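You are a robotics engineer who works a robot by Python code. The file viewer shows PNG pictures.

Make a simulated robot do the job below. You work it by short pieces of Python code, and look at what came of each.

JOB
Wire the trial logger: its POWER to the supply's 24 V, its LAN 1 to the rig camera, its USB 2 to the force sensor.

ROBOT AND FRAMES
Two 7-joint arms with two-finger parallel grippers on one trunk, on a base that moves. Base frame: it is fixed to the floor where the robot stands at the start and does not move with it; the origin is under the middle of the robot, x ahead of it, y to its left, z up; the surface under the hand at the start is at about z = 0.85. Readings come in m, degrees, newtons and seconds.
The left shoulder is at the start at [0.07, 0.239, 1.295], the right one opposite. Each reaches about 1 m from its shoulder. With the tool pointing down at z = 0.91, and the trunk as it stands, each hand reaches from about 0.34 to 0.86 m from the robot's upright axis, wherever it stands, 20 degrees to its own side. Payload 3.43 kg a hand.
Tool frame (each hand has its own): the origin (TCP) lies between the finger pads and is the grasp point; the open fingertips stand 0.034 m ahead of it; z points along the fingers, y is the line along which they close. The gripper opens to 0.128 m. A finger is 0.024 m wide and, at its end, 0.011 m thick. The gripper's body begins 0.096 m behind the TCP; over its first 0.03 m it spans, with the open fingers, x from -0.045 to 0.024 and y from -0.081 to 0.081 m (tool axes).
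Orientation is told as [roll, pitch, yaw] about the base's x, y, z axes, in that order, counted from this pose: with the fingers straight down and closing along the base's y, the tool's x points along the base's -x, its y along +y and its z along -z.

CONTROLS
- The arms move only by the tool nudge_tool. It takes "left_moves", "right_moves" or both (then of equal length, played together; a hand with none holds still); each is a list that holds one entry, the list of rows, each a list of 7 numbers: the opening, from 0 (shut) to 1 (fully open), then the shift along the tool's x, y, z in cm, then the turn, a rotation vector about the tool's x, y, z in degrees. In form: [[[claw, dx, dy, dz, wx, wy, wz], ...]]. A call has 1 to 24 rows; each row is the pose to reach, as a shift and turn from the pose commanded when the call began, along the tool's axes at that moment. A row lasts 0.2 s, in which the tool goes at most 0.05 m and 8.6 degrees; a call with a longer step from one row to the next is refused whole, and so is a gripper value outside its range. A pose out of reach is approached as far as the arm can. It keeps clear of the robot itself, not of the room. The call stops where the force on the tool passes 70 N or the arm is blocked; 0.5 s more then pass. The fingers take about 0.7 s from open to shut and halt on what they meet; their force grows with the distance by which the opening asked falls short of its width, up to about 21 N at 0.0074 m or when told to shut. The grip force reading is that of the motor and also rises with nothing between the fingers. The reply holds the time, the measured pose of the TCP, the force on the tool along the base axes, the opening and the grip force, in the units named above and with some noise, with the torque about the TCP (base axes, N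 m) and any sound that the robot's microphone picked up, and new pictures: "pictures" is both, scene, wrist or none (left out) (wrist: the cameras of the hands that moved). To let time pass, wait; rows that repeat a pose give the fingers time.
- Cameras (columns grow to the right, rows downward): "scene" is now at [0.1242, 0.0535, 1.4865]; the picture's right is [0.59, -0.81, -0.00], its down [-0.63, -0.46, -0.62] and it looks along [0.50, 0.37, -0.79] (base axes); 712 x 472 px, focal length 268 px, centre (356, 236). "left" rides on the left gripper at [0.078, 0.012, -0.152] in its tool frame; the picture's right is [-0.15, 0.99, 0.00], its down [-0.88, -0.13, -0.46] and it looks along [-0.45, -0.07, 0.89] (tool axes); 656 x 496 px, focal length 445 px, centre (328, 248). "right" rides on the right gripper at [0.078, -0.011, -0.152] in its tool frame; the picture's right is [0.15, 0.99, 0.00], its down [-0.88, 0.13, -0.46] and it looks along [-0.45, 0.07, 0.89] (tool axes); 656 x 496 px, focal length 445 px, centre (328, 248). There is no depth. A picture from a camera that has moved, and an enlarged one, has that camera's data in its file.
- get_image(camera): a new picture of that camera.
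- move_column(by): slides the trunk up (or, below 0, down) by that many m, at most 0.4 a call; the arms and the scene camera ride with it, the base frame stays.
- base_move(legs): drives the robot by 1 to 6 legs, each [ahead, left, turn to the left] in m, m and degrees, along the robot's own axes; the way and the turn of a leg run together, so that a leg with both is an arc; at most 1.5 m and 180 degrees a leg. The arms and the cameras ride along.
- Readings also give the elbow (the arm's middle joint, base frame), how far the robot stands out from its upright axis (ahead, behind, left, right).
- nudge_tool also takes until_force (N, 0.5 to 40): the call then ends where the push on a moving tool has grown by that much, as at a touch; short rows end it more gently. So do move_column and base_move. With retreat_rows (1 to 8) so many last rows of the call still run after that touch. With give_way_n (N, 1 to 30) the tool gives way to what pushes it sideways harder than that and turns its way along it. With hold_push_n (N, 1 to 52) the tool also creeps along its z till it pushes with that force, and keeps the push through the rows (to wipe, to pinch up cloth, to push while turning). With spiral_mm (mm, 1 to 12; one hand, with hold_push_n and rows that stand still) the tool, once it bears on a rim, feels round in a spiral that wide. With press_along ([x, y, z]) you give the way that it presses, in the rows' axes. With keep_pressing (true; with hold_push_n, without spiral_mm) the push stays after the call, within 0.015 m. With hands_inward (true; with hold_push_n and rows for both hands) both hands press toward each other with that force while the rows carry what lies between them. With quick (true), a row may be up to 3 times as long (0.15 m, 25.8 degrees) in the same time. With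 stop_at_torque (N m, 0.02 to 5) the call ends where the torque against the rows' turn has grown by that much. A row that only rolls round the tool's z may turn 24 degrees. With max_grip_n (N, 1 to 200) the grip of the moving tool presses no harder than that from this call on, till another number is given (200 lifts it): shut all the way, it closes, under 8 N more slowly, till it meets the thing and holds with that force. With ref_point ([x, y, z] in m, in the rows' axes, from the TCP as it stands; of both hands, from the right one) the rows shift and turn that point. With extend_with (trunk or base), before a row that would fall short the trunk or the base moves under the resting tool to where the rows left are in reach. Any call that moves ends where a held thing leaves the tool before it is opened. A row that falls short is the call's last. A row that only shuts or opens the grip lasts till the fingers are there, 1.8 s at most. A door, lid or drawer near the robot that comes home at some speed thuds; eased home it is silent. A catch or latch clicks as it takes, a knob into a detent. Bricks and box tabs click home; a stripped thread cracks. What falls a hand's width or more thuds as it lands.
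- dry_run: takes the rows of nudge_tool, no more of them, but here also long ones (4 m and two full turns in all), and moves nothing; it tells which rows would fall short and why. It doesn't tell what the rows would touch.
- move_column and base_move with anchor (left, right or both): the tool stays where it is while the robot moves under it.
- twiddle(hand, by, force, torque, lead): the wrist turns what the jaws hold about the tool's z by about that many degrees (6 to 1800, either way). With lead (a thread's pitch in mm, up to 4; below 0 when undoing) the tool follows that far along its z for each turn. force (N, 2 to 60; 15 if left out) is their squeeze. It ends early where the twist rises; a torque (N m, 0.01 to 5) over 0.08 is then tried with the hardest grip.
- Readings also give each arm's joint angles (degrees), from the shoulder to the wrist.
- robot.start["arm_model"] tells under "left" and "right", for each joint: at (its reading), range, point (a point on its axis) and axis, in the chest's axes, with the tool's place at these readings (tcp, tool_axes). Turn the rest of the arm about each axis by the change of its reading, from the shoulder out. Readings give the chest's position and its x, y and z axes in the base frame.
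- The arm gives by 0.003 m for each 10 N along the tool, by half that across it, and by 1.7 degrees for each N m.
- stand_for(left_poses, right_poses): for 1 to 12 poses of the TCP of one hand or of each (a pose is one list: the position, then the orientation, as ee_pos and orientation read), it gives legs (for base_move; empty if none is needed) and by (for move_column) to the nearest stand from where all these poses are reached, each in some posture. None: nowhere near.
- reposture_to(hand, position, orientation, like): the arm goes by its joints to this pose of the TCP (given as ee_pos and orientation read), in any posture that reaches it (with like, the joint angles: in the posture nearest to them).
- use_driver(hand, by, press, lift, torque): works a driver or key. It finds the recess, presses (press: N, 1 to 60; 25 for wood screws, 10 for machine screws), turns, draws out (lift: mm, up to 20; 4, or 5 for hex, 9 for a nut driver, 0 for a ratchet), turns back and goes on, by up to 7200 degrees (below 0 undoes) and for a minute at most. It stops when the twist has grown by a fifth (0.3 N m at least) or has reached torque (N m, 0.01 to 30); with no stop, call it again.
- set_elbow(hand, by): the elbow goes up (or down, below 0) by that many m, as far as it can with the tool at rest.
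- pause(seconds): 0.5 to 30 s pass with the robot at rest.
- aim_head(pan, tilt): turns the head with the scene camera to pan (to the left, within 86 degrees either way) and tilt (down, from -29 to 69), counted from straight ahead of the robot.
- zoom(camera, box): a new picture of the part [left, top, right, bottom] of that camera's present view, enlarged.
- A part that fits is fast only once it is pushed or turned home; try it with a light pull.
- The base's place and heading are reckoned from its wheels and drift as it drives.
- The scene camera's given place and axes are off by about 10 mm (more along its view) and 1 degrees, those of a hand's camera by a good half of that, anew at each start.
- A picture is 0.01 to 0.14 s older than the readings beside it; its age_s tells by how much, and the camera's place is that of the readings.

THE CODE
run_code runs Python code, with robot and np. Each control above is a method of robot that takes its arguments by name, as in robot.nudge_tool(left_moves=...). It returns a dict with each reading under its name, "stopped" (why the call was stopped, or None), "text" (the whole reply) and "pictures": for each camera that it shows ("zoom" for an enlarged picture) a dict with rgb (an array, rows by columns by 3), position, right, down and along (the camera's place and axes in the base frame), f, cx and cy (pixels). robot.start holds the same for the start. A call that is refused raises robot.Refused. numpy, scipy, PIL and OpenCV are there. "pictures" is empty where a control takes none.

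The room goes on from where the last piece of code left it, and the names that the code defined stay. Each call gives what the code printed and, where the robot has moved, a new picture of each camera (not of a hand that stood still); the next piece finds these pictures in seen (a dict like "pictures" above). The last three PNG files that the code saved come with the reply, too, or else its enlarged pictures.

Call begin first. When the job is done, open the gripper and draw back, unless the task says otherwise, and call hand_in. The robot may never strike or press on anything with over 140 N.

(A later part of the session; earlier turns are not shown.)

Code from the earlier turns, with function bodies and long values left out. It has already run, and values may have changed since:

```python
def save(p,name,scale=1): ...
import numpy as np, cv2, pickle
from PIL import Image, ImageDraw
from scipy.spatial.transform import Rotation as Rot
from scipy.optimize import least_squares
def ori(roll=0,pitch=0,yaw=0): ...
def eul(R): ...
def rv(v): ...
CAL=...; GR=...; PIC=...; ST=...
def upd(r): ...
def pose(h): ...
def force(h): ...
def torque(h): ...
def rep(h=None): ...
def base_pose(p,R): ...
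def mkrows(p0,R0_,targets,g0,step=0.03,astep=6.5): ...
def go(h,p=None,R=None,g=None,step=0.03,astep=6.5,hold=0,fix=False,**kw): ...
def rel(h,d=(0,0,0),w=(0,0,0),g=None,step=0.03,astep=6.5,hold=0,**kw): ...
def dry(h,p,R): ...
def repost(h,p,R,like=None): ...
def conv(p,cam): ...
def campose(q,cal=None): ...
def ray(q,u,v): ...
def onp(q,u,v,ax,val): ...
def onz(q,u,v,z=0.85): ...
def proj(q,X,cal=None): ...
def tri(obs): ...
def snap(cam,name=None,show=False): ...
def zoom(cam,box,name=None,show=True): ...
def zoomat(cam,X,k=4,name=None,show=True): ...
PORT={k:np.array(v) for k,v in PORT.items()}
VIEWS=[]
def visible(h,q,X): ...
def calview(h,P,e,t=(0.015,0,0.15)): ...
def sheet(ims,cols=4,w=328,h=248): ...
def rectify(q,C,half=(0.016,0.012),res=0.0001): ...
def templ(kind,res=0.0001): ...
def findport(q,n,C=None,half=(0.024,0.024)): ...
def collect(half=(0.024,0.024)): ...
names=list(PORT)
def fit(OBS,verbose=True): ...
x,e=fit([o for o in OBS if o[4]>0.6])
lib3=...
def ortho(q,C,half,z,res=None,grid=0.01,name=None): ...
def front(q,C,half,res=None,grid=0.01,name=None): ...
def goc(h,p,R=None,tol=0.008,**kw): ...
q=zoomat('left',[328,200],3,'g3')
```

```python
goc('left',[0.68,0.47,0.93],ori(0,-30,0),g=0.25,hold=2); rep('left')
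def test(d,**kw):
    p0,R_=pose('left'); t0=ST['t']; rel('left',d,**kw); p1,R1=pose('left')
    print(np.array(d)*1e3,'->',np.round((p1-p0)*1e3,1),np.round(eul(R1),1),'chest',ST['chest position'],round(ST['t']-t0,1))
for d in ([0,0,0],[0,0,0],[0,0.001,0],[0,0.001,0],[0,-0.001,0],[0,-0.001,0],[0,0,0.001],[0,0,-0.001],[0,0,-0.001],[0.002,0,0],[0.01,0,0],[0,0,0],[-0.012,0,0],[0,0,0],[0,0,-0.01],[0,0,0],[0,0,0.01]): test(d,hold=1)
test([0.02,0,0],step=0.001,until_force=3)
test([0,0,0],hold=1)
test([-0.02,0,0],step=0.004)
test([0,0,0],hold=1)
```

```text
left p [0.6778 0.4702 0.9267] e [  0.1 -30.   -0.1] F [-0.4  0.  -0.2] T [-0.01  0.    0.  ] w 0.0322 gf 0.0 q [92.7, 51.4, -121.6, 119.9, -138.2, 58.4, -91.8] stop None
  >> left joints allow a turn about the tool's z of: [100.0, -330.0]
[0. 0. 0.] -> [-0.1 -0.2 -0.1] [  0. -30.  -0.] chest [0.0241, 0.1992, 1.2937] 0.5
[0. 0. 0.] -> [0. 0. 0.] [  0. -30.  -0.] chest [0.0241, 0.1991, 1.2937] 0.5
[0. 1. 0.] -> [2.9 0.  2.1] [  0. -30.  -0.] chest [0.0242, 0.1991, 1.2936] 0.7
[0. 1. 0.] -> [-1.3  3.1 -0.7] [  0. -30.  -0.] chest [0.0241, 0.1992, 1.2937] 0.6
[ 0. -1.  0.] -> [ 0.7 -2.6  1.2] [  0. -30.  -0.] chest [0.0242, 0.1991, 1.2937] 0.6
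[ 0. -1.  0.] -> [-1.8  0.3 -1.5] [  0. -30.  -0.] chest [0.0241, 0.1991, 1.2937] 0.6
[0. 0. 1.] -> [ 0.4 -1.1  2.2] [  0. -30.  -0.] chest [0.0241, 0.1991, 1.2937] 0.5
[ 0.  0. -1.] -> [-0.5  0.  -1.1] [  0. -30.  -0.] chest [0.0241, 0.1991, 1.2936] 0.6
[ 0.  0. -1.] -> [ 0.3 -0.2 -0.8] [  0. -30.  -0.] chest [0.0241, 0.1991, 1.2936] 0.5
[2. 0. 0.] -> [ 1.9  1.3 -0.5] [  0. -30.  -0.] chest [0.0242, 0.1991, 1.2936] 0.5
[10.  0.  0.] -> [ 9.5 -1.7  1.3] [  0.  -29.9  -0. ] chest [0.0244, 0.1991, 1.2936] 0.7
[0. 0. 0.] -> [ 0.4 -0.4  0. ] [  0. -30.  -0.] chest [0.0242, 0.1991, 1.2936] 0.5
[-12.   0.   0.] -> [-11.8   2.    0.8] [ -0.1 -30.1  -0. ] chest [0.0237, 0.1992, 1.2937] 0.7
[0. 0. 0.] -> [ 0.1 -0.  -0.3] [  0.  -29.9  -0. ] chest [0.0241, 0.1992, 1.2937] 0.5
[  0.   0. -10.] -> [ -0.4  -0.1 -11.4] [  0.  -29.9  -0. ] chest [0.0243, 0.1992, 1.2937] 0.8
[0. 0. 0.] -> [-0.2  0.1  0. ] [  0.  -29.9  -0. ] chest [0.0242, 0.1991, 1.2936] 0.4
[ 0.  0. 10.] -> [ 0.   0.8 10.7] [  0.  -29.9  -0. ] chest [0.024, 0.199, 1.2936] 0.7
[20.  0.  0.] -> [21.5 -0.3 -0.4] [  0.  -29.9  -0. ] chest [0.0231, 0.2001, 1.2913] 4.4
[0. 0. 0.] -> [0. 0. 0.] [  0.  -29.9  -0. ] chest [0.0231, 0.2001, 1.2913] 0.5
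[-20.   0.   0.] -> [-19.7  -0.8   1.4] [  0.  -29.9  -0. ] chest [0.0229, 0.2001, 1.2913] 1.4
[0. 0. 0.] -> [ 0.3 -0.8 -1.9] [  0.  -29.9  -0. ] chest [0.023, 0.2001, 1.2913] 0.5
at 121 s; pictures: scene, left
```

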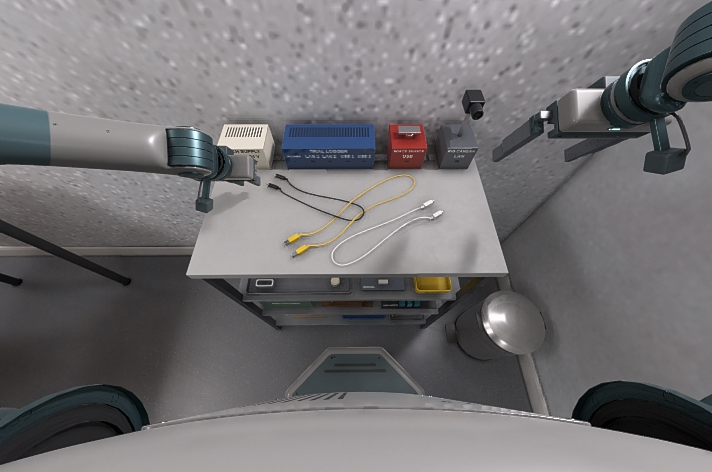

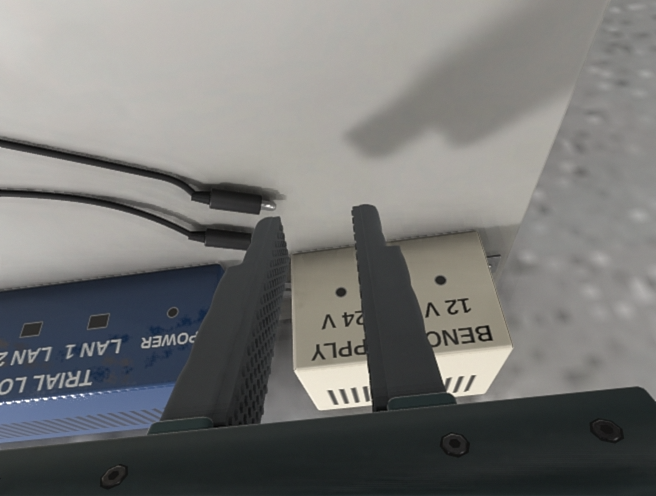

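```python
rel('left',[-0.01,0,0.01],hold=1)
pref=pose('left')[0].copy(); c=np.zeros(3)
def test(d,**kw):
    global c
    t0=ST['t']; rel('left',d,**kw); p1,R1=pose('left'); c=c+np.array(d)
    print(np.array(d)*1e3,kw,'err',np.round((p1-pref-c)*1e3,1),round(ST['t']-t0,1))
for i in range(4): test([0,0.0002*(-1)**i,0],hold=1)
for i in range(4): test([0,0.001*(-1)**i,0],hold=5)
for i in range(4): test([0,0.001*(-1)**i,0],hold=0)
for i in range(4): test([0,0.001*(-1)**i,0],step=0.0002,hold=1)
for i in range(4): test([0.004*(-1)**i,0,0],step=0.001,until_force=5)
for i in range(3):
    upd(robot.pause(seconds=1)); print(np.round((pose('left')[0]-pref-c)*1e3,1))
```

```text
[0.  0.2 0. ] {'hold': 1} err [ 0.3 -1.3 -1.2] 1.0
[ 0.  -0.2  0. ] {'hold': 1} err [ 0.6 -1.4 -0.7] 0.6
[0.  0.2 0. ] {'hold': 1} err [ 0.4 -1.9 -0.7] 0.4
[ 0.  -0.2  0. ] {'hold': 1} err [ 0.5 -0.7  0.4] 0.5
[0. 1. 0.] {'hold': 5} err [ 0.5 -1.  -2.5] 1.3
[ 0. -1.  0.] {'hold': 5} err [-1.2 -1.2 -2.4] 1.3
[0. 1. 0.] {'hold': 5} err [ 0.4 -1.3 -1.8] 1.3
[ 0. -1.  0.] {'hold': 5} err [ 0.4 -1.1 -0.8] 1.3
[0. 1. 0.] {'hold': 0} err [ 1.1 -2.6 -1. ] 0.5
[ 0. -1.  0.] {'hold': 0} err [ 1.1 -1.3 -1.1] 0.3
[0. 1. 0.] {'hold': 0} err [ 1.4 -1.1 -0.9] 0.6
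[ 0. -1.  0.] {'hold': 0} err [ 1.2 -1.9 -1.3] 0.6
[0. 1. 0.] {'step': 0.0002, 'hold': 1} err [ 1.8 -3.9 -2.1] 1.3
[ 0. -1.  0.] {'step': 0.0002, 'hold': 1} err [ 1.3 -1.9 -1.5] 1.2
[0. 1. 0.] {'step': 0.0002, 'hold': 1} err [ 0.5 -1.5 -2.8] 1.3
[ 0. -1.  0.] {'step': 0.0002, 'hold': 1} err [-0.1 -3.  -1. ] 1.4
[4. 0. 0.] {'step': 0.001, 'until_force': 5} err [ 0.2 -0.7 -0.2] 1.2
[-4.  0.  0.] {'step': 0.001, 'until_force': 5} err [ 0.1 -2.5 -1.8] 1.2
[4. 0. 0.] {'step': 0.001, 'until_force': 5} err [ 1.6  0.7 -0.1] 1.2
[-4.  0.  0.] {'step': 0.001, 'until_force': 5} err [ 1.3 -1.7 -1.5] 1.1
[ 1.  -2.  -1.3]
[ 1.  -2.  -1.3]
[ 1.  -2.  -1.3]
at 144 s; pictures: scene, left
```

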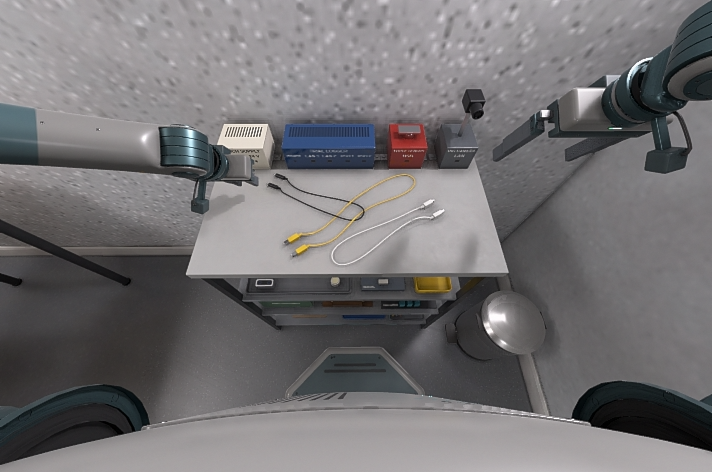

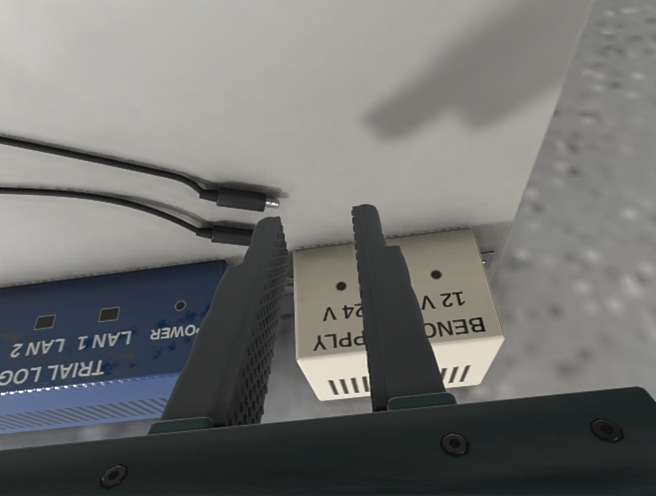

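```python
lib4=r'''
TZ=0.85; FT=0.0335
def settle(h,p,R=None,tol=0.0005,w=(1,1,1),n=14,**kw):
    """small corrections till the measured place is within tol"""
    p=np.array(p,float); w=np.array(w,float)
    for i in range(n):
        pp,RR=pose(h); e=p-pp
        dw=np.zeros(3) if R is None else Rot.from_matrix(R@RR.T).as_rotvec(degrees=True)
        if np.abs(e*w).max()<tol and np.abs(dw).max()<0.3: break
        gain=1.0 if np.abs(e).max()>0.003 else 0.6
        r=rel(h,e*gain,dw,**kw)
        if r['stopped']: break
        upd(robot.pause(seconds=0.5))
    pp,RR=pose(h); return i,np.round((pp-p)*1e3,1)
def graspose(F,yaw,pitch,back,clear=0.0008):
    R=ori(0,pitch,yaw); u=np.array([np.cos(np.radians(yaw)),np.sin(np.radians(yaw)),0])
    E=np.array([F[0],F[1],0])-back*u; E[2]=TZ+clear+0.012*abs(np.sin(np.radians(pitch)))
    return E-FT*R[:,2],R
def grip(h,g,n=1,**kw):
    GR[h]=g
    return upd(robot.nudge_tool(**{h+'_moves':[[[float(g),0,0,0,0,0,0]]*n]},**kw))
def overlay(q,segs,name=None,pts=(),col=(255,0,0)):
    im=Image.fromarray(q['rgb']).copy(); d=ImageDraw.Draw(im)
    for A,B in segs:
        a,b=proj(q,A),proj(q,B); d.line([*a,*b],fill=col)
    for P in pts:
        a=proj(q,P); d.line([a[0]-6,a[1],a[0]+6,a[1]],fill=(0,255,0)); d.line([a[0],a[1]-6,a[0],a[1]+6],fill=(0,255,0))
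    if name: im.save(name+'.png')
    return im
def padsegs(p,R,wd):
    S=[]
    for s in(-1,1):
        c=[p+R@np.array([x,s*wd/2,z]) for x,z in((0.012,-0.01),(0.012,FT),(-0.012,FT),(-0.012,-0.01))]
        S+=[(c[i],c[i+1]) for i in range(3)]
    return S
'''
open('lib4.py','w').write(lib4); exec(lib4)
F=np.array([0.7217,0.4354,0.856]); pg,Rg=graspose(F,66,-10,0.0165)
goc('left',pg+[0,0,0.05],Rg,g=0.19,hold=1)
go('left',pg+[0,0,0.022],Rg,hold=1); print(settle('left',pg+[0,0,0.022],Rg)); rep('left')
q=zoomat('left',F,4,'k1z',False)
overlay(q,padsegs(*pose('left'),ST['left_grip_width'])+padsegs(pg,Rg,0.024),'k1o',[F])
ortho(q,[0.72,0.425],0.035,0.856,name='o2')
```

```text
(3, array([-0.5, -0.3,  0.4]))
left p [0.7121 0.4147 0.9083] e [ -0.2 -10.   65.9] F [-0.4 -0.5  0.2] T [ 0.02 -0.01  0.  ] w 0.0239 gf 0.1 q [86.2, 34.2, -108.1, 94.4, -103.4, 76.2, -49.9] stop None
at 151 s; pictures: scene, left, k1o.png, o2.png
```

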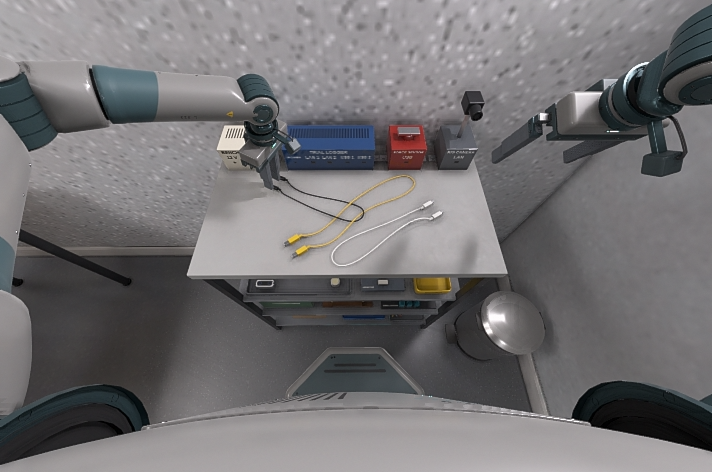

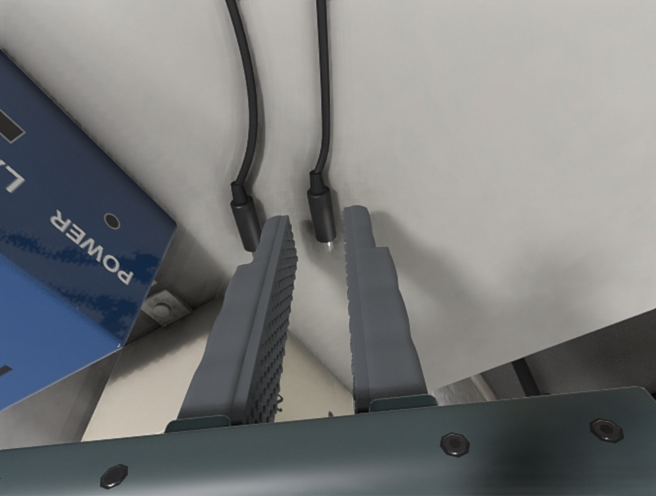

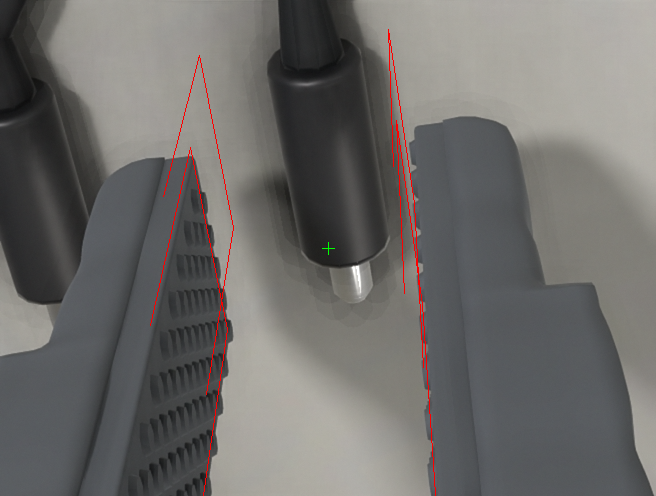

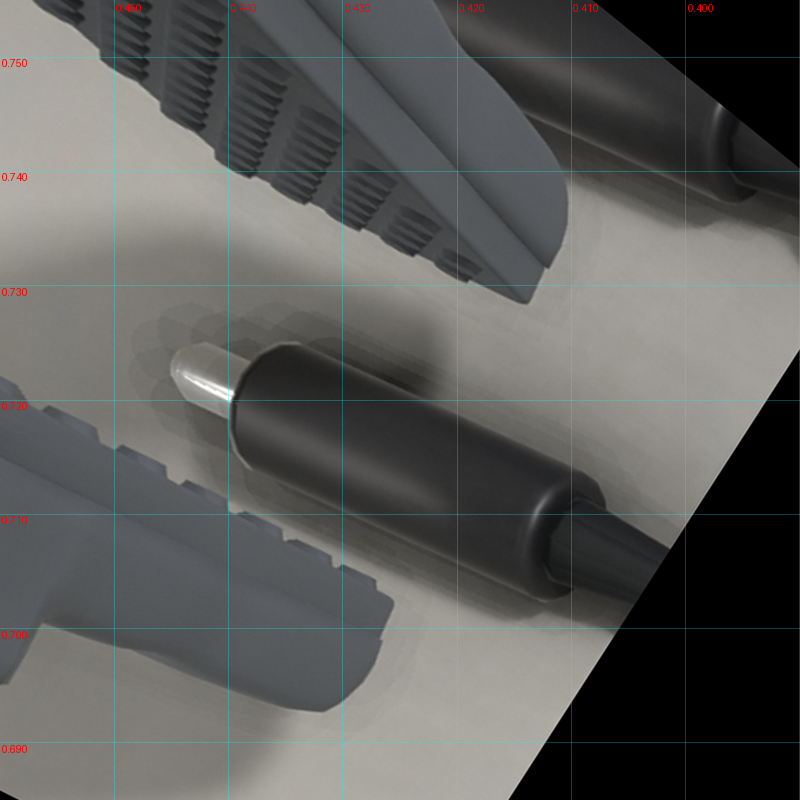

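```python
F=np.array([0.7208,0.4358,0.856]); pg,Rg=graspose(F,65.5,-10,0.0165)
go('left',pg+[0,0,0.004],Rg,step=0.005,until_force=4); rep('left')
print(settle('left',pg,Rg,tol=0.0006)); rep('left')
grip('left',0.0); upd(robot.pause(seconds=0.5)); rep('left')
zoomat('left',F,4,'k1a')
rel('left',[0,0,0.03],step=0.006,hold=2); rep('left')
zoomat('left',[322,225],5,'k1b')
```

```text
left p [0.7128 0.4162 0.8896] e [ -0.1 -10.1  65.3] F [ 1.2  1.3 -0.4] T [ 0.03 -0.02 -0.01] w 0.0239 gf 0.1 q [84.6, 33.8, -108.6, 93.4, -104.6, 74.9, -50.4] stop None
  >> left joints allow a turn about the tool's z of: [120.0, -230.0]
(10, array([-0.1,  0.1,  0. ]))
left p [0.7115 0.4156 0.8859] e [ -0.2 -10.1  65.8] F [-1.3 -0.9  1.6] T [-0.05  0.08  0.03] w 0.024 gf 0.0 q [84.1, 33.7, -108.5, 93.0, -105.2, 74.5, -50.1] stop None
left p [0.713  0.4167 0.886 ] e [ -0.1 -10.2  65.8] F [-1.7  0.8  2.2] T [0.02 0.05 0.02] w 0.0107 gf 21.2 q [84.1, 33.7, -108.5, 92.9, -105.0, 74.6, -50.2] stop None
left p [0.7141 0.4179 0.9139] e [ -0.2 -10.3  65.7] F [ 0.4 -0.5  0.4] T [ 0.01  0.01 -0.03] w 0.0107 gf 20.8 q [87.6, 34.4, -108.8, 94.9, -102.5, 76.1, -50.2] stop None
  >> left joints allow a turn about the tool's z of: [120.0, -230.0]
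at 166 s; pictures: scene, left, k1a.png, k1b.png
```

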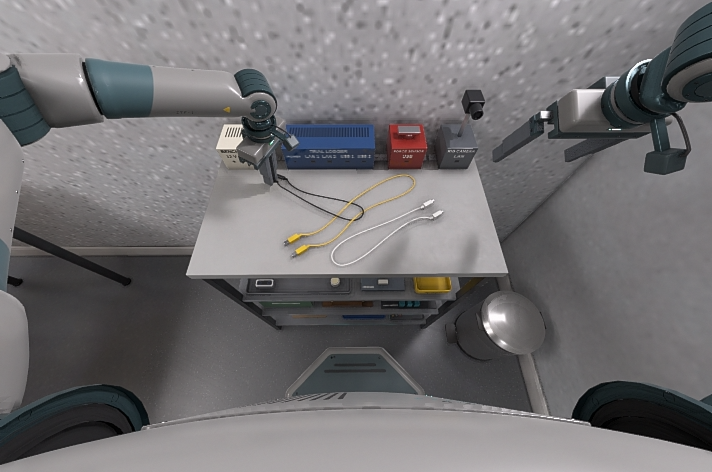

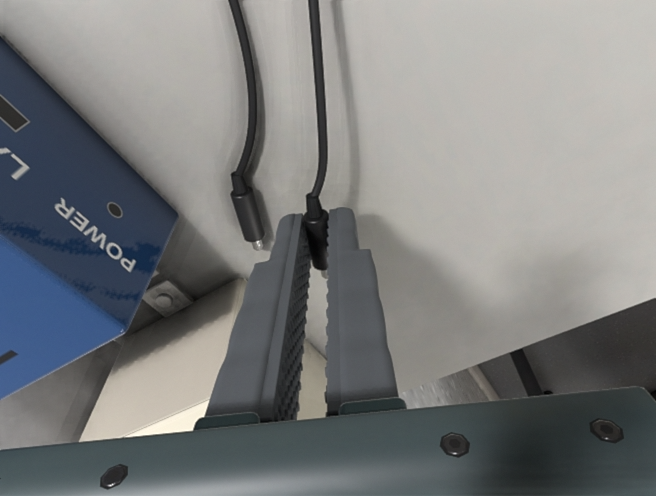

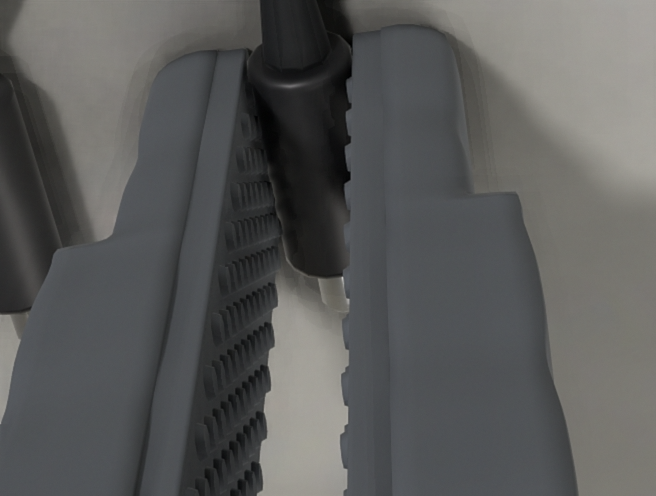

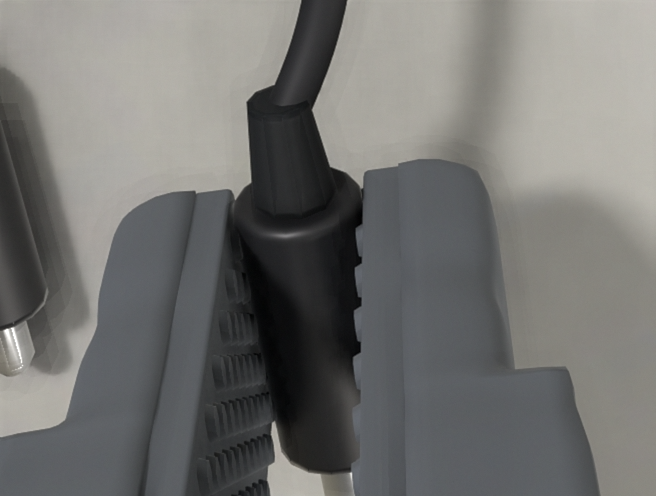

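```python
Rin=ori(0,-10.2,0)
goc('left',[0.715,0.45,0.925],ori(0,-10.2,30),step=0.01,astep=5)
goc('left',[0.7315,0.4732,0.9165],Rin,step=0.01,astep=5); print(settle('left',[0.7315,0.4732,0.9165],Rin)); rep('left')
zoomat('left',[322,265],3,'k1c')
def lookpose(P,e,t=(0.04,0,0.13)):
    R=ori(*e); return np.array(P)-R@np.array(t),R
for e in [(0,-45,60),(0,-45,75),(0,-50,88)]:
    p,R=lookpose([0.76,0.473,0.887],e); print(e,p,dry('right',p,R))
```

```text
(13, array([-1.4, -1.5,  0.2]))
left p [0.7301 0.4717 0.9167] e [  0.4 -10.   -0.6] F [ 0.1 -0.1 -0.4] T [-0.01 -0.01  0.01] w 0.0107 gf 20.5 q [90.4, 43.9, -112.4, 96.6, -101.9, 62.4, -123.4] stop None
(0, -45, 60) [0.7282 0.4179 1.0072] every row is in reach
(0, -45, 75) [0.7435 0.4115 1.0072] every row is in reach
(0, -50, 88) [0.7574 0.3992 1.0012] every row is in reach
at 186 s; pictures: scene, left, k1c.png
```

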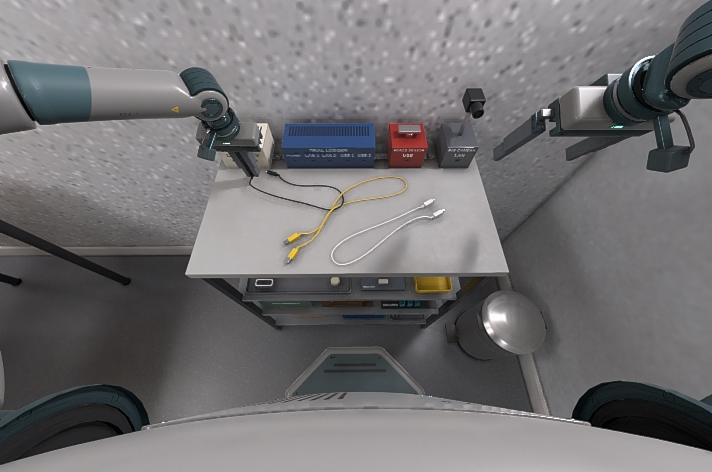

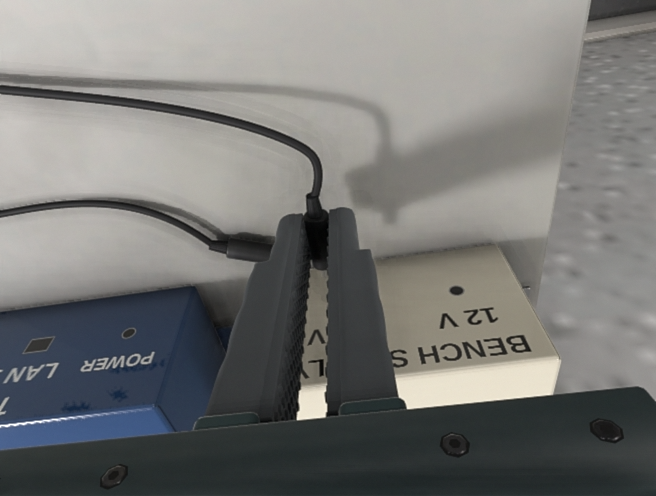

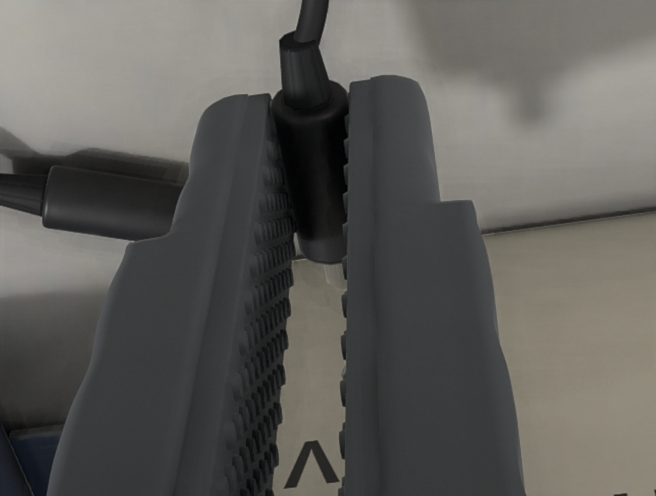

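```python
p,R=lookpose([0.765,0.473,0.887],(0,-58,76),(0.025,0,0.22)); print(p)
goc('right',[0.62,0.10,1.10],ori(0,-35,30),g=0.0); rep('right')
print(dry('right',p,R))
goc('right',p,R,hold=2); rep('right'); print(ST['right_elbow'])
upd(robot.pause(seconds=0.5)); rep('left')
q=zoomat('right',[0.76,0.473,0.887],6,'side1')
```

```text
[0.7231 0.3048 1.0248]
right p [0.6176 0.101  1.1014] e [ -0.2 -35.   30.2] F [ 0.   1.2 -0.3] T [ 0.   -0.03 -0.03] w 0.0001 gf 16.4 q [110.1, 37.3, -112.3, 135.1, -122.1, 60.7, -101.0] stop None
  >> right joints allow a turn about the tool's z of: [310.0, -100.0]
every row is in reach
right p [0.7243 0.3042 1.0248] e [ -0.  -58.3  76.1] F [-0.5 -0.3 -0.5] T [ 0.03 -0.01  0.02] w 0.0001 gf 16.2 q [99.8, 16.5, -126.7, 95.0, -127.8, -3.7, -136.3] stop None
  >> right joints allow a turn about the tool's z of: [330.0, -70.0]
[0.5761, 0.0018, 1.336]
left p [0.7313 0.4737 0.9156] e [  0.4 -10.   -0.6] F [ 0.4 -0.6 -0.1] T [ 0.01 -0.01  0.01] w 0.0107 gf 21.1 q [90.8, 44.1, -112.3, 97.0, -101.8, 62.6, -123.3] stop None
at 191 s; pictures: scene, right, side1.png
```

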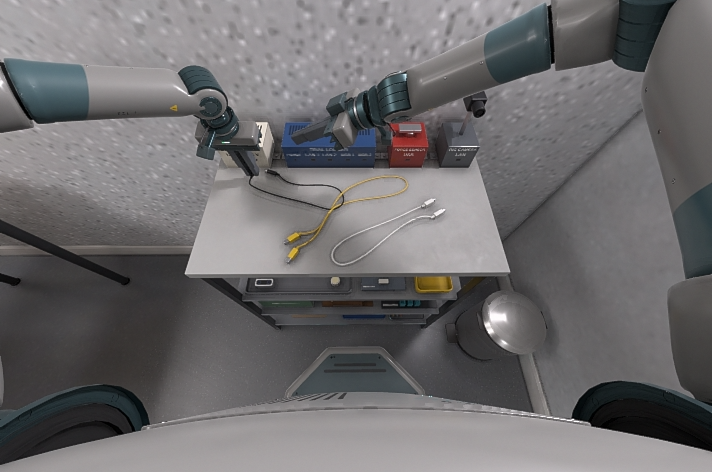

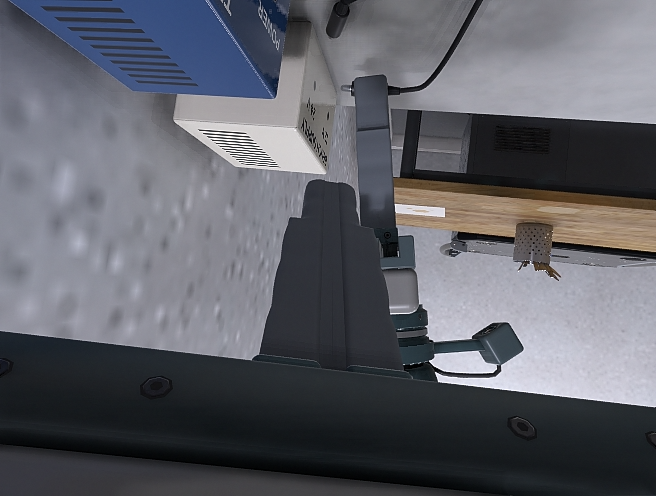

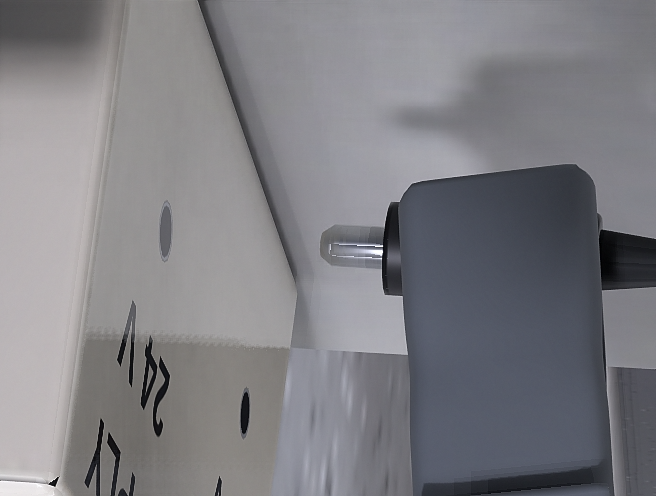

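```python
q=PIC['side1']; print('port pred',proj(q,PORT['v24']),'seen 166,231', onp(q,166,231,1,PORT['v24'][1]),PORT['v24'])
print('v12',proj(q,PORT['v12']),'seen 245,413')
pl,Rl=pose('left')
def onplane(q,u,v,P,n):
    o,d=ray(q,u,v); return o+d*((np.array(P)-o)@n)/(d@n)
for n,(u,v) in dict(tip=(321,245),pinbase=(383,247),front=(393,248),boot0=(603,259),boot1=(655,262)).items():
    X=onplane(q,u,v,pl,Rl[:,1]); print(n,X,'tool',Rl.T@(X-pl))
```

```text
port pred [172.99  241.112] seen 166,231 [0.7825 0.4732 0.8856] [0.7813 0.4732 0.8869]
v12 [251.0858 421.9485] seen 245,413
tip [0.7611 0.4737 0.8862] tool [-0.0242  0.      0.0341]
pinbase [0.7527 0.4737 0.886 ] tool [-0.0159  0.      0.0328]
front [0.7513 0.4738 0.8861] tool [-0.0146  0.      0.0325]
boot0 [0.7233 0.474  0.886 ] tool [0.0131 0.     0.0278]
boot1 [0.7164 0.4741 0.886 ] tool [0.0198 0.     0.0266]
at 191 s; pictures: none, as the robot has not moved
```

```python
q=zoomat('right',[330,260],2.5,'rf',False)
def seamline(q,name):
    p,R=q['tool']; 
    im=overlay(q,[],None,[p+R@np.array([0.012,0,z]) for z in (FT,0.02,0,-0.02,-0.04)])
    im=Image.fromarray(np.clip((np.array(im).astype(float)-20)*2,0,255).astype(np.uint8)); im.save(name)
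seamline(PIC['rf'],'a.png'); seamline(PIC['g3'],'b.png')
for n in('rf','g3'):
    q=PIC[n]; p,R=q['tool']; print(n,[proj(q,p+R@np.array([0.012,0,z])) for z in (FT,0.02,0,-0.02,-0.04)])
```

```text
rf [array([333.5432,  52.8059]), array([333.6201,  79.8159]), array([333.7541, 126.8798]), array([333.9195, 185.007 ]), array([334.129, 258.618])]
g3 [array([284.1456, 281.4917]), array([280.7879, 316.5761]), array([274.9648, 377.4228]), array([267.8206, 452.0739]), array([258.8482, 545.8281])]
at 191 s; pictures: a.png, b.png
```

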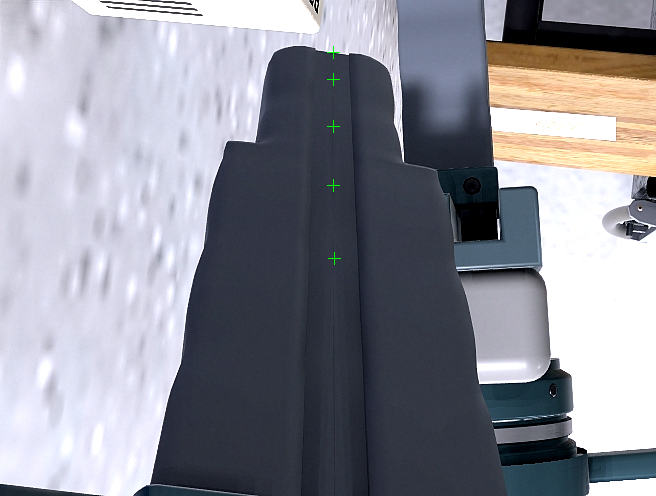

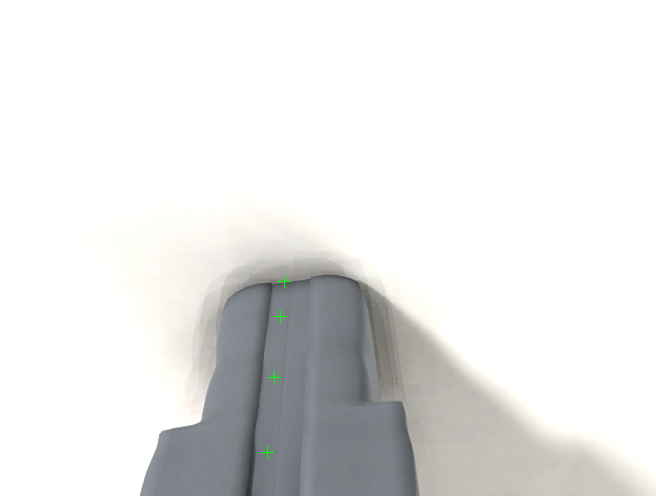

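```python
OBS=[o for o in collect((0.012,0.010)) if o[4]>0.6]
VIEWS.append(dict(h='right',full=None,z={}))
OBS+=[(len(VIEWS)-1,'v24',PIC['side1'],np.array([166.,231.]),1),(len(VIEWS)-1,'v12',PIC['side1'],np.array([245.,413.]),1)]
SEAM=[('g3',FT,290.5,281.5),('g3',-0.02,279.5,None),('rf',FT,333,52.5),('rf',-0.04,334.5,None)]
def fit(OBS):
    nv=len(VIEWS)
    def res(x,full=False):
        cal={'left':x[:6],'right':x[6:12]}; P=x[12:12+27].reshape(-1,3); dv=x[39:].reshape(-1,6); out=[]
        for i,n,q,uv,s in OBS:
            out.append((proj(q,P[names.index(n)],cal[q['cam']]+dv[i])-uv)*445/q['f'])
        out=np.array(out); ex=[]
        for n,z,u,v in SEAM:
            q=PIC[n]; p,R=q['tool']; uv=proj(q,p+R@np.array([0.012,0,z]),cal[q['cam']])
            ex.append((uv[0]-u)*445/q['f']/0.3)
            if v: ex.append((uv[1]-v)*445/q['f']/1.0)
        if full: return out,ex
        return np.concatenate([out.ravel()/0.2,ex,x[:3]/0.006,x[3:6]/0.012,x[6:9]/0.006,x[9:12]/0.012,(dv[:,:3]/0.0003).ravel(),(dv[:,3:]/0.0012).ravel()])
    x0=np.concatenate([CAL['left'],CAL['right'],np.array([PORT[n] for n in names]).ravel(),np.zeros(nv*6)])
    s=least_squares(res,x0,loss='soft_l1',f_scale=2,x_scale=0.001)
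    e,ex=res(s.x,True); sd=np.sqrt(np.diag(np.linalg.inv(s.jac.T@s.jac)))
    print('n',len(OBS),'rms',np.sqrt((e**2).mean()),'max',abs(e).max(),np.round(ex,1))
    print('L',s.x[:3]*1e3,np.degrees(s.x[3:6])); print('R',s.x[6:9]*1e3,np.degrees(s.x[9:12]))
    for j,n in enumerate(names): print(n,s.x[12+3*j:15+3*j],np.round(sd[12+3*j:15+3*j]*1e3,2))
    dv=s.x[39:].reshape(-1,6); print('view dev',dv[:,:3].std(0)*1e3,np.degrees(dv[:,3:].std(0)),'last',dv[-1,:3]*1e3,np.degrees(dv[-1,3:]))
    CAL['left']=s.x[:6].copy(); CAL['right']=s.x[6:12].copy()
    for j,n in enumerate(names): PORT[n]=s.x[12+3*j:15+3*j].copy()
fit(OBS)
q=PIC['side1']; print(onp(q,166,231,1,PORT['v24'][1]))
for n,(u,v) in dict(tip=(321,245),front=(393,248),boot1=(655,262)).items():
    X=onplane(q,u,v,pl,Rl[:,1]); print(n,X,'tool',Rl.T@(X-pl))
```

```text
n 133 rms 0.065285391882496 max 0.19525482708265457 [ 0.3 -0.1 -2.4  0.8 -0.2  0.2]
L [ 3.8221 -7.6017 -8.3164] [ 0.161  -0.204  -0.1906]
R [ 0.8844  2.8154 -2.8473] [-0.6352 -0.1888 -0.174 ]
cam [ 0.7826 -0.1125  0.8861] [0.65 0.34 0.53]
fs [0.7819 0.0359 0.8867] [0.36 0.26 0.39]
usb2 [0.7816 0.1606 0.887 ] [0.27 0.22 0.35]
usb1 [0.7815 0.2085 0.8871] [0.26 0.21 0.35]
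lan2 [0.7814 0.2603 0.8871] [0.24 0.19 0.35]
lan1 [0.7814 0.3081 0.8872] [0.24 0.19 0.35]
pw [0.7812 0.3599 0.8872] [0.25 0.2  0.36]
v24 [0.7812 0.4725 0.8873] [0.29 0.26 0.39]
v12 [0.7811 0.5363 0.8874] [0.35 0.33 0.42]
view dev [0.3057 0.1999 0.4612] [0.0521 0.0661 0.0378] last [0.1982 0.2237 0.0725] [-0.105   0.0705  0.0212]
[0.7821 0.4725 0.8863]
tip [0.7609 0.4737 0.8866] tool [-0.0241  0.      0.0337]
front [0.7511 0.4738 0.8864] tool [-0.0145 -0.      0.0322]
boot1 [0.7163 0.4741 0.8864] tool [ 0.0198 -0.      0.0262]
at 191 s; pictures: none, as the robot has not moved
```

```python
lib5=r'''
def onplane(q,u,v,P,n):
    o,d=ray(q,u,v); return o+d*((np.array(P)-o)@n)/(d@n)
TIP={}
def tip(h):
    p,R=pose(h); return p+R@TIP[h]
def aim(h,T,R,tol=(0.0012,0.0005,0.0005),atol=0.6,n=14):
    """bring the held tip to T by small corrections"""
    T=np.array(T,float)
    for i in range(n):
        e=T-tip(h); RR=pose(h)[1]; dw=Rot.from_matrix(R@RR.T).as_rotvec(degrees=True)
        if (np.abs(e)<tol).all() and np.abs(dw).max()<atol: break
        gain=1.0 if np.abs(e).max()>0.003 else 0.5
        if np.abs(dw).max()<0.3: dw=dw*0
        r=rel(h,e*gain,dw*(1 if np.abs(dw).max()>1 else 0.6),step=0.008,astep=4,ref_point=tip(h))
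        if r['stopped']: print(r['stopped']); break
        upd(robot.pause(seconds=0.5))
    print('aim',i,np.round((tip(h)-T)*1e3,1),np.round(eul(pose(h)[1]),1))
def st(h,T):
    upd(robot.pause(seconds=0.6))
    print('tip-port mm',np.round((tip(h)-T)*1e3,1),'F',np.round(force(h),1),'T',np.round(torque(h),2),'e',np.round(eul(pose(h)[1]),1),'w',ST[h+'_grip_width'])
def say(r):
    for l in r['text'].split('\n'):
        if not l.startswith(('left_','right_','trunk','robot x','stands','chest','head','t:','at ','left joints','right joints')): print('  >>',l)
'''
open('lib5.py','w').write(lib5); exec(lib5)
TIP['left']=np.array([-0.0241,0,0.0337]); T=np.array([0.7818,0.4725,0.8863]); Rin=ori(0,-10,0)
aim('left',T-[0.004,0,0],Rin); st('left',T)
q=zoomat('right',[0.77,0.473,0.887],6,'side2',False); overlay(q,[],'side2',[tip('left'),T])
q=zoomat('left',T,5,'own',False); overlay(q,[],'own',[tip('left'),T])
```

```text
aim 13 [-0.2 -1.4  1.3] [  0.3 -10.   -0. ]
tip-port mm [-4.2 -1.5  1.3] F [ 1.   0.3 -0.1] T [ 0.   -0.02  0.03] e [  0.3 -10.   -0.1] w 0.0107
at 206 s; pictures: scene, left, side2.png, own.png
```

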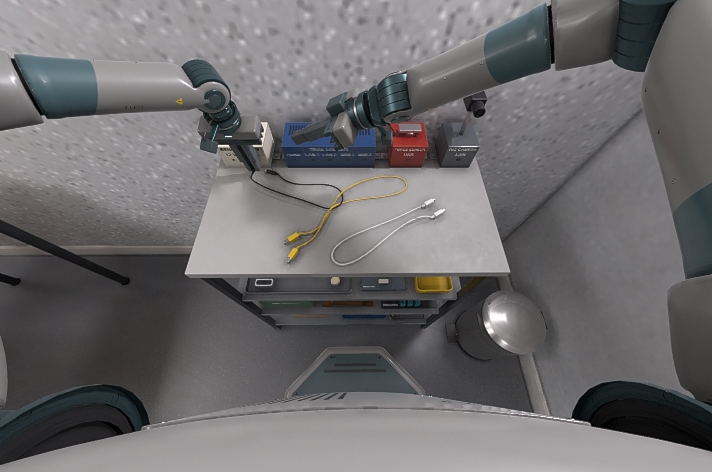

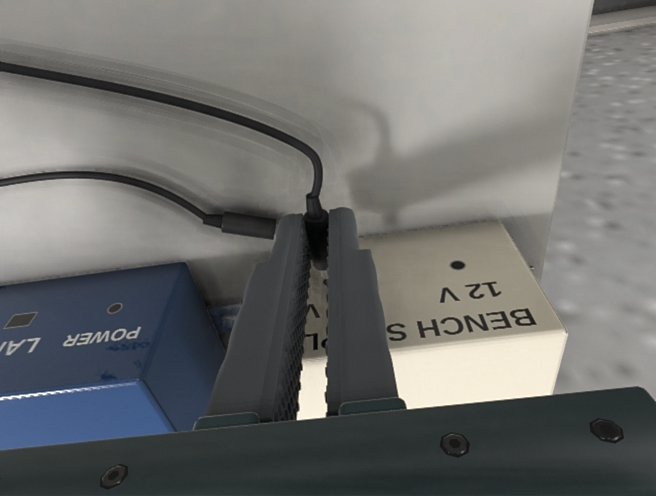

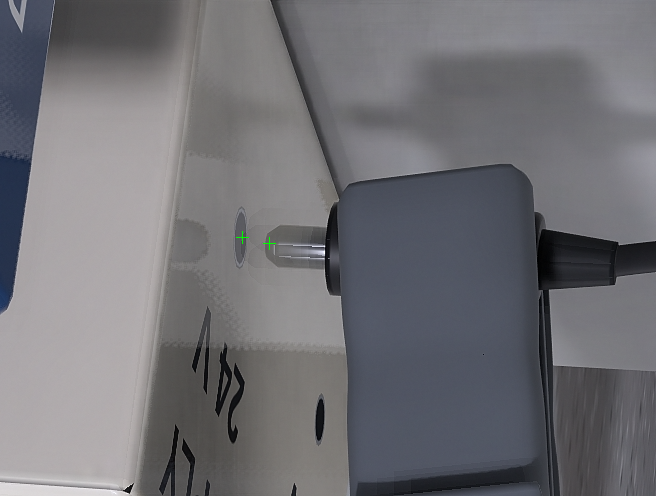

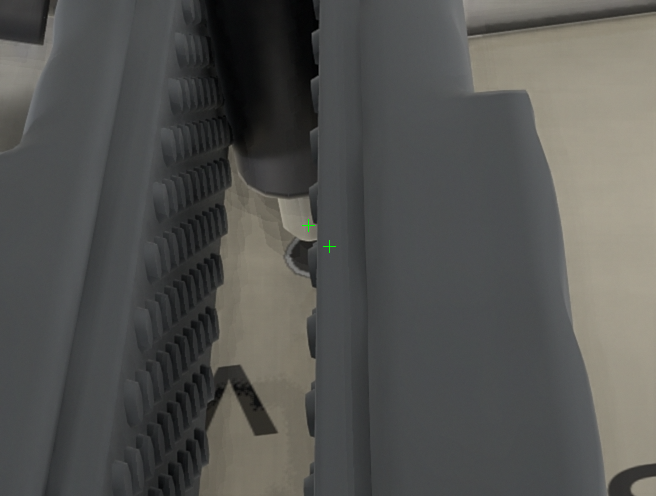

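```python
T=np.array([0.7822,0.4721,0.8863])
aim('left',T-[0.003,0,0],Rin,tol=(0.0015,0.0007,0.0007)); st('left',T)
r=rel('left',[0.008,0,0],step=0.001,until_force=5); say(r); st('left',T)
q=zoomat('right',[0.77,0.473,0.887],6,'side2',False); overlay(q,[],'side2',[tip('left'),T])
```

```text
aim 2 [ 1.2 -0.3  0.4] [  0.3 -10.   -0. ]
tip-port mm [-1.7 -0.3  0.4] F [ 0.9 -0.  -0.6] T [-0.05  0.04 -0.02] e [  0.3 -10.   -0. ] w 0.0107
  >> stopped in row 8 (left hand): the force on the tool changed by as much as was asked; the commanded pose now lies on the row's line, as far along as the tool got
tip-port mm [ 3.   0.1 -0.2] F [-0.9  1.2  0.3] T [0.03 0.   0.03] e [  0.4 -10.2  -0.1] w 0.0107
at 212 s; pictures: scene, left, side2.png
```

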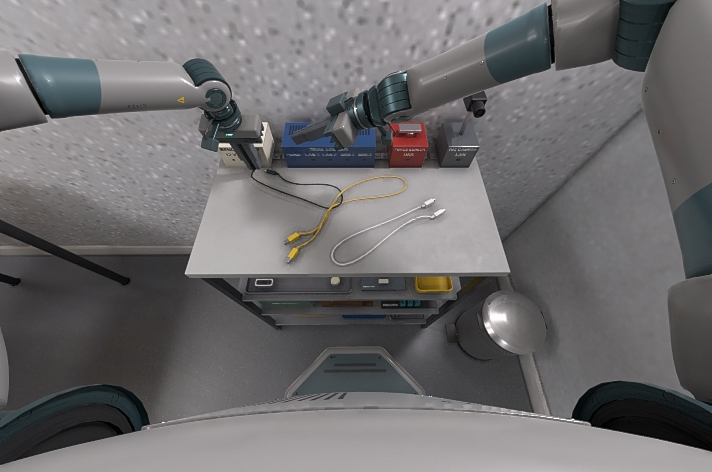

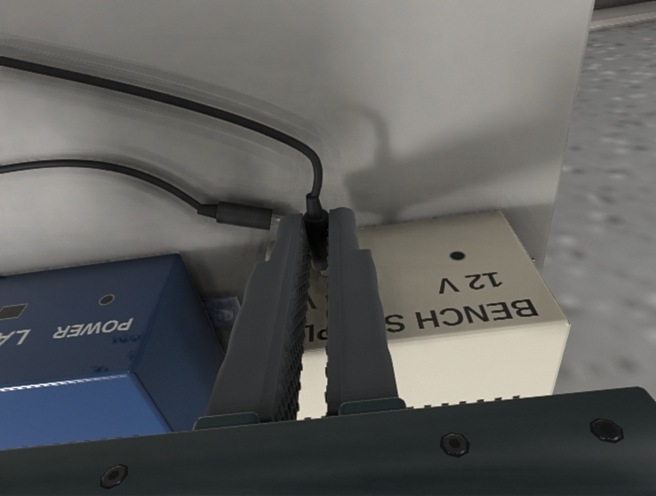

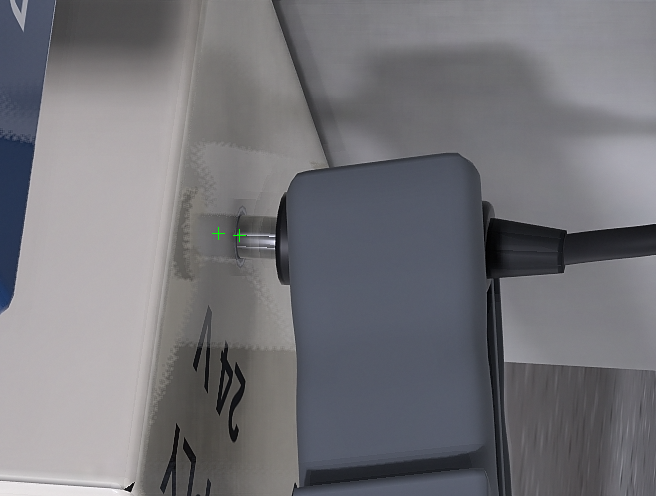

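```python
r=rel('left',[0.011,0,0],step=0.001,until_force=14); say(r); print(force('left')); st('left',T)
q=zoomat('right',[0.77,0.473,0.887],6,'side2',False); overlay(q,[],'side2',[tip('left'),T])
```

```text
>> heard: snap
[-10.8155   1.3841   4.5   ]
tip-port mm [9.5 1.6 0.8] F [-11.4   1.1   4.6] T [0.02 0.16 0.07] e [ 0.4 -9.8  0.1] w 0.0107
at 215 s; pictures: scene, left, side2.png
```

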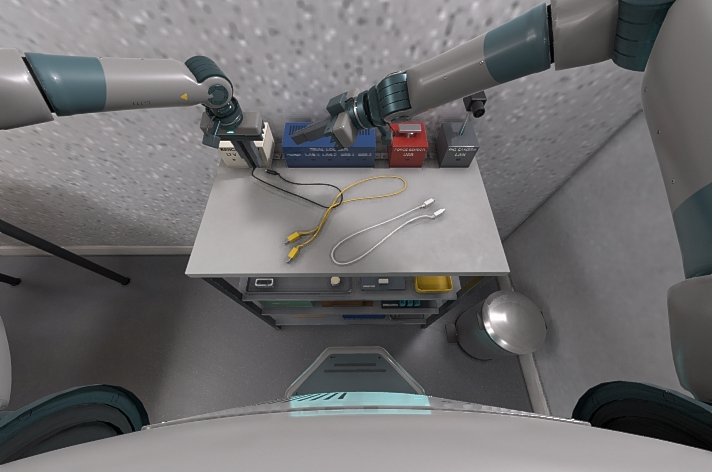

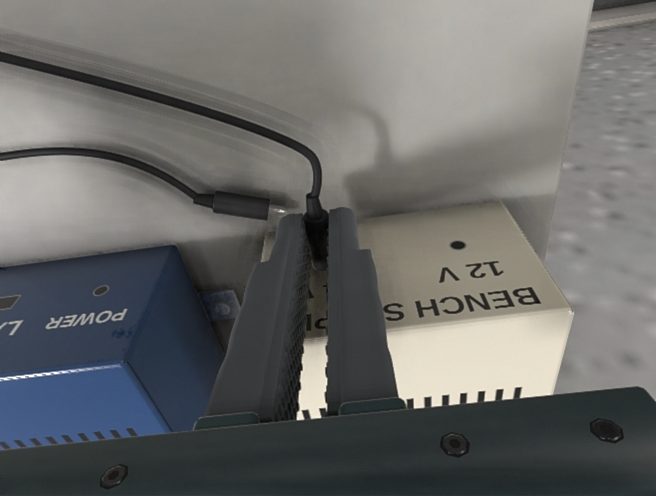

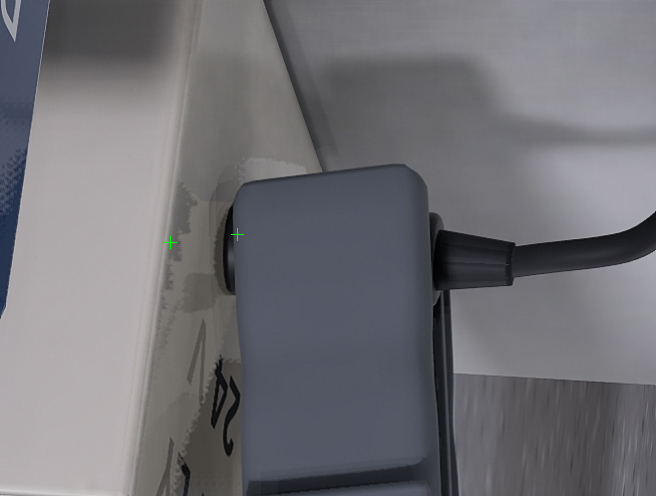

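```python
r=rel('left',[-0.003,0,0.0007],step=0.001); say(r); st('left',T)
r=rel('left',[-0.003,0,0],step=0.0005,until_force=2.5); say(r); print(force('left')); st('left',T)
q=zoomat('right',[0.77,0.473,0.887],6,'side2',False); overlay(q,[],'side2',[tip('left'),T])
```

```text
tip-port mm [9.4 1.5 0.8] F [-3.7  0.9  1. ] T [0.06 0.1  0.03] e [  0.2 -10.    0.1] w 0.0107
  >> stopped in row 5 (left hand): the force on the tool changed by as much as was asked; the commanded pose now lies on the row's line, as far along as the tool got
[-0.3944 -0.3073 -1.3   ]
tip-port mm [9.4 1.4 0.9] F [3.7 0.7 0.8] T [ 0.02 -0.05  0.01] e [  0.2 -10.4  -0. ] w 0.0107
at 219 s; pictures: scene, side2.png
```

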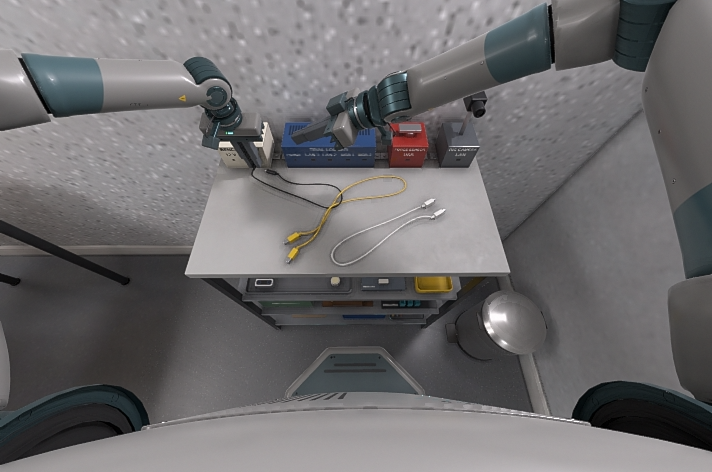

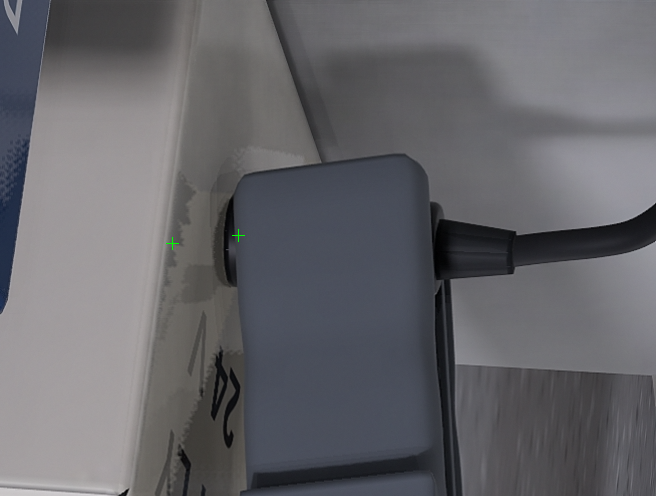

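```python
r=rel('left',[0.0015,0,0]); st('left',T); print(ST['robot x, y, heading'])
grip('left',0.22,2); rep('left')
r=rel('left',[-0.003,0,0.035],step=0.006,until_force=4); say(r); rep('left')
q=zoomat('right',[0.77,0.473,0.887],6,'side2')
goc('right',[0.62,0.10,1.10],ori(0,-35,30))
goc('left',[0.72,0.40,0.98],ori(0,-5,40),hold=1)
q=zoomat('left',[0.75,0.405,0.856],4,'k2z',False)
ortho(q,[0.745,0.405],0.04,0.856,name='o2')
```

```text
tip-port mm [9.4 1.6 0.8] F [-2.4  0.8  0.9] T [0.01 0.02 0.01] e [  0.3 -10.1   0.1] w 0.0107
[0.0207, 0.1973, 14.8]
left p [0.7629 0.4715 0.9155] e [  0.3 -10.1  -0. ] F [-0.9 -0.3  0.2] T [-0.01 -0.02  0.  ] w 0.0278 gf 0.0 q [89.6, 41.3, -110.7, 89.9, -99.2, 62.7, -127.5] stop None
  >> left joints allow a turn about the tool's z of: [40.0, -300.0]
left p [0.7585 0.4713 0.9491] e [  0.3 -10.1   0.2] F [-0.2  0.1  0.6] T [-0.04 -0.03  0.02] w 0.0278 gf 0.0 q [92.4, 42.5, -109.6, 92.4, -97.7, 65.6, -127.2] stop None
  >> left joints allow a turn about the tool's z of: [40.0, -300.0]
at 227 s; pictures: scene, right, left, side2.png, o2.png
```

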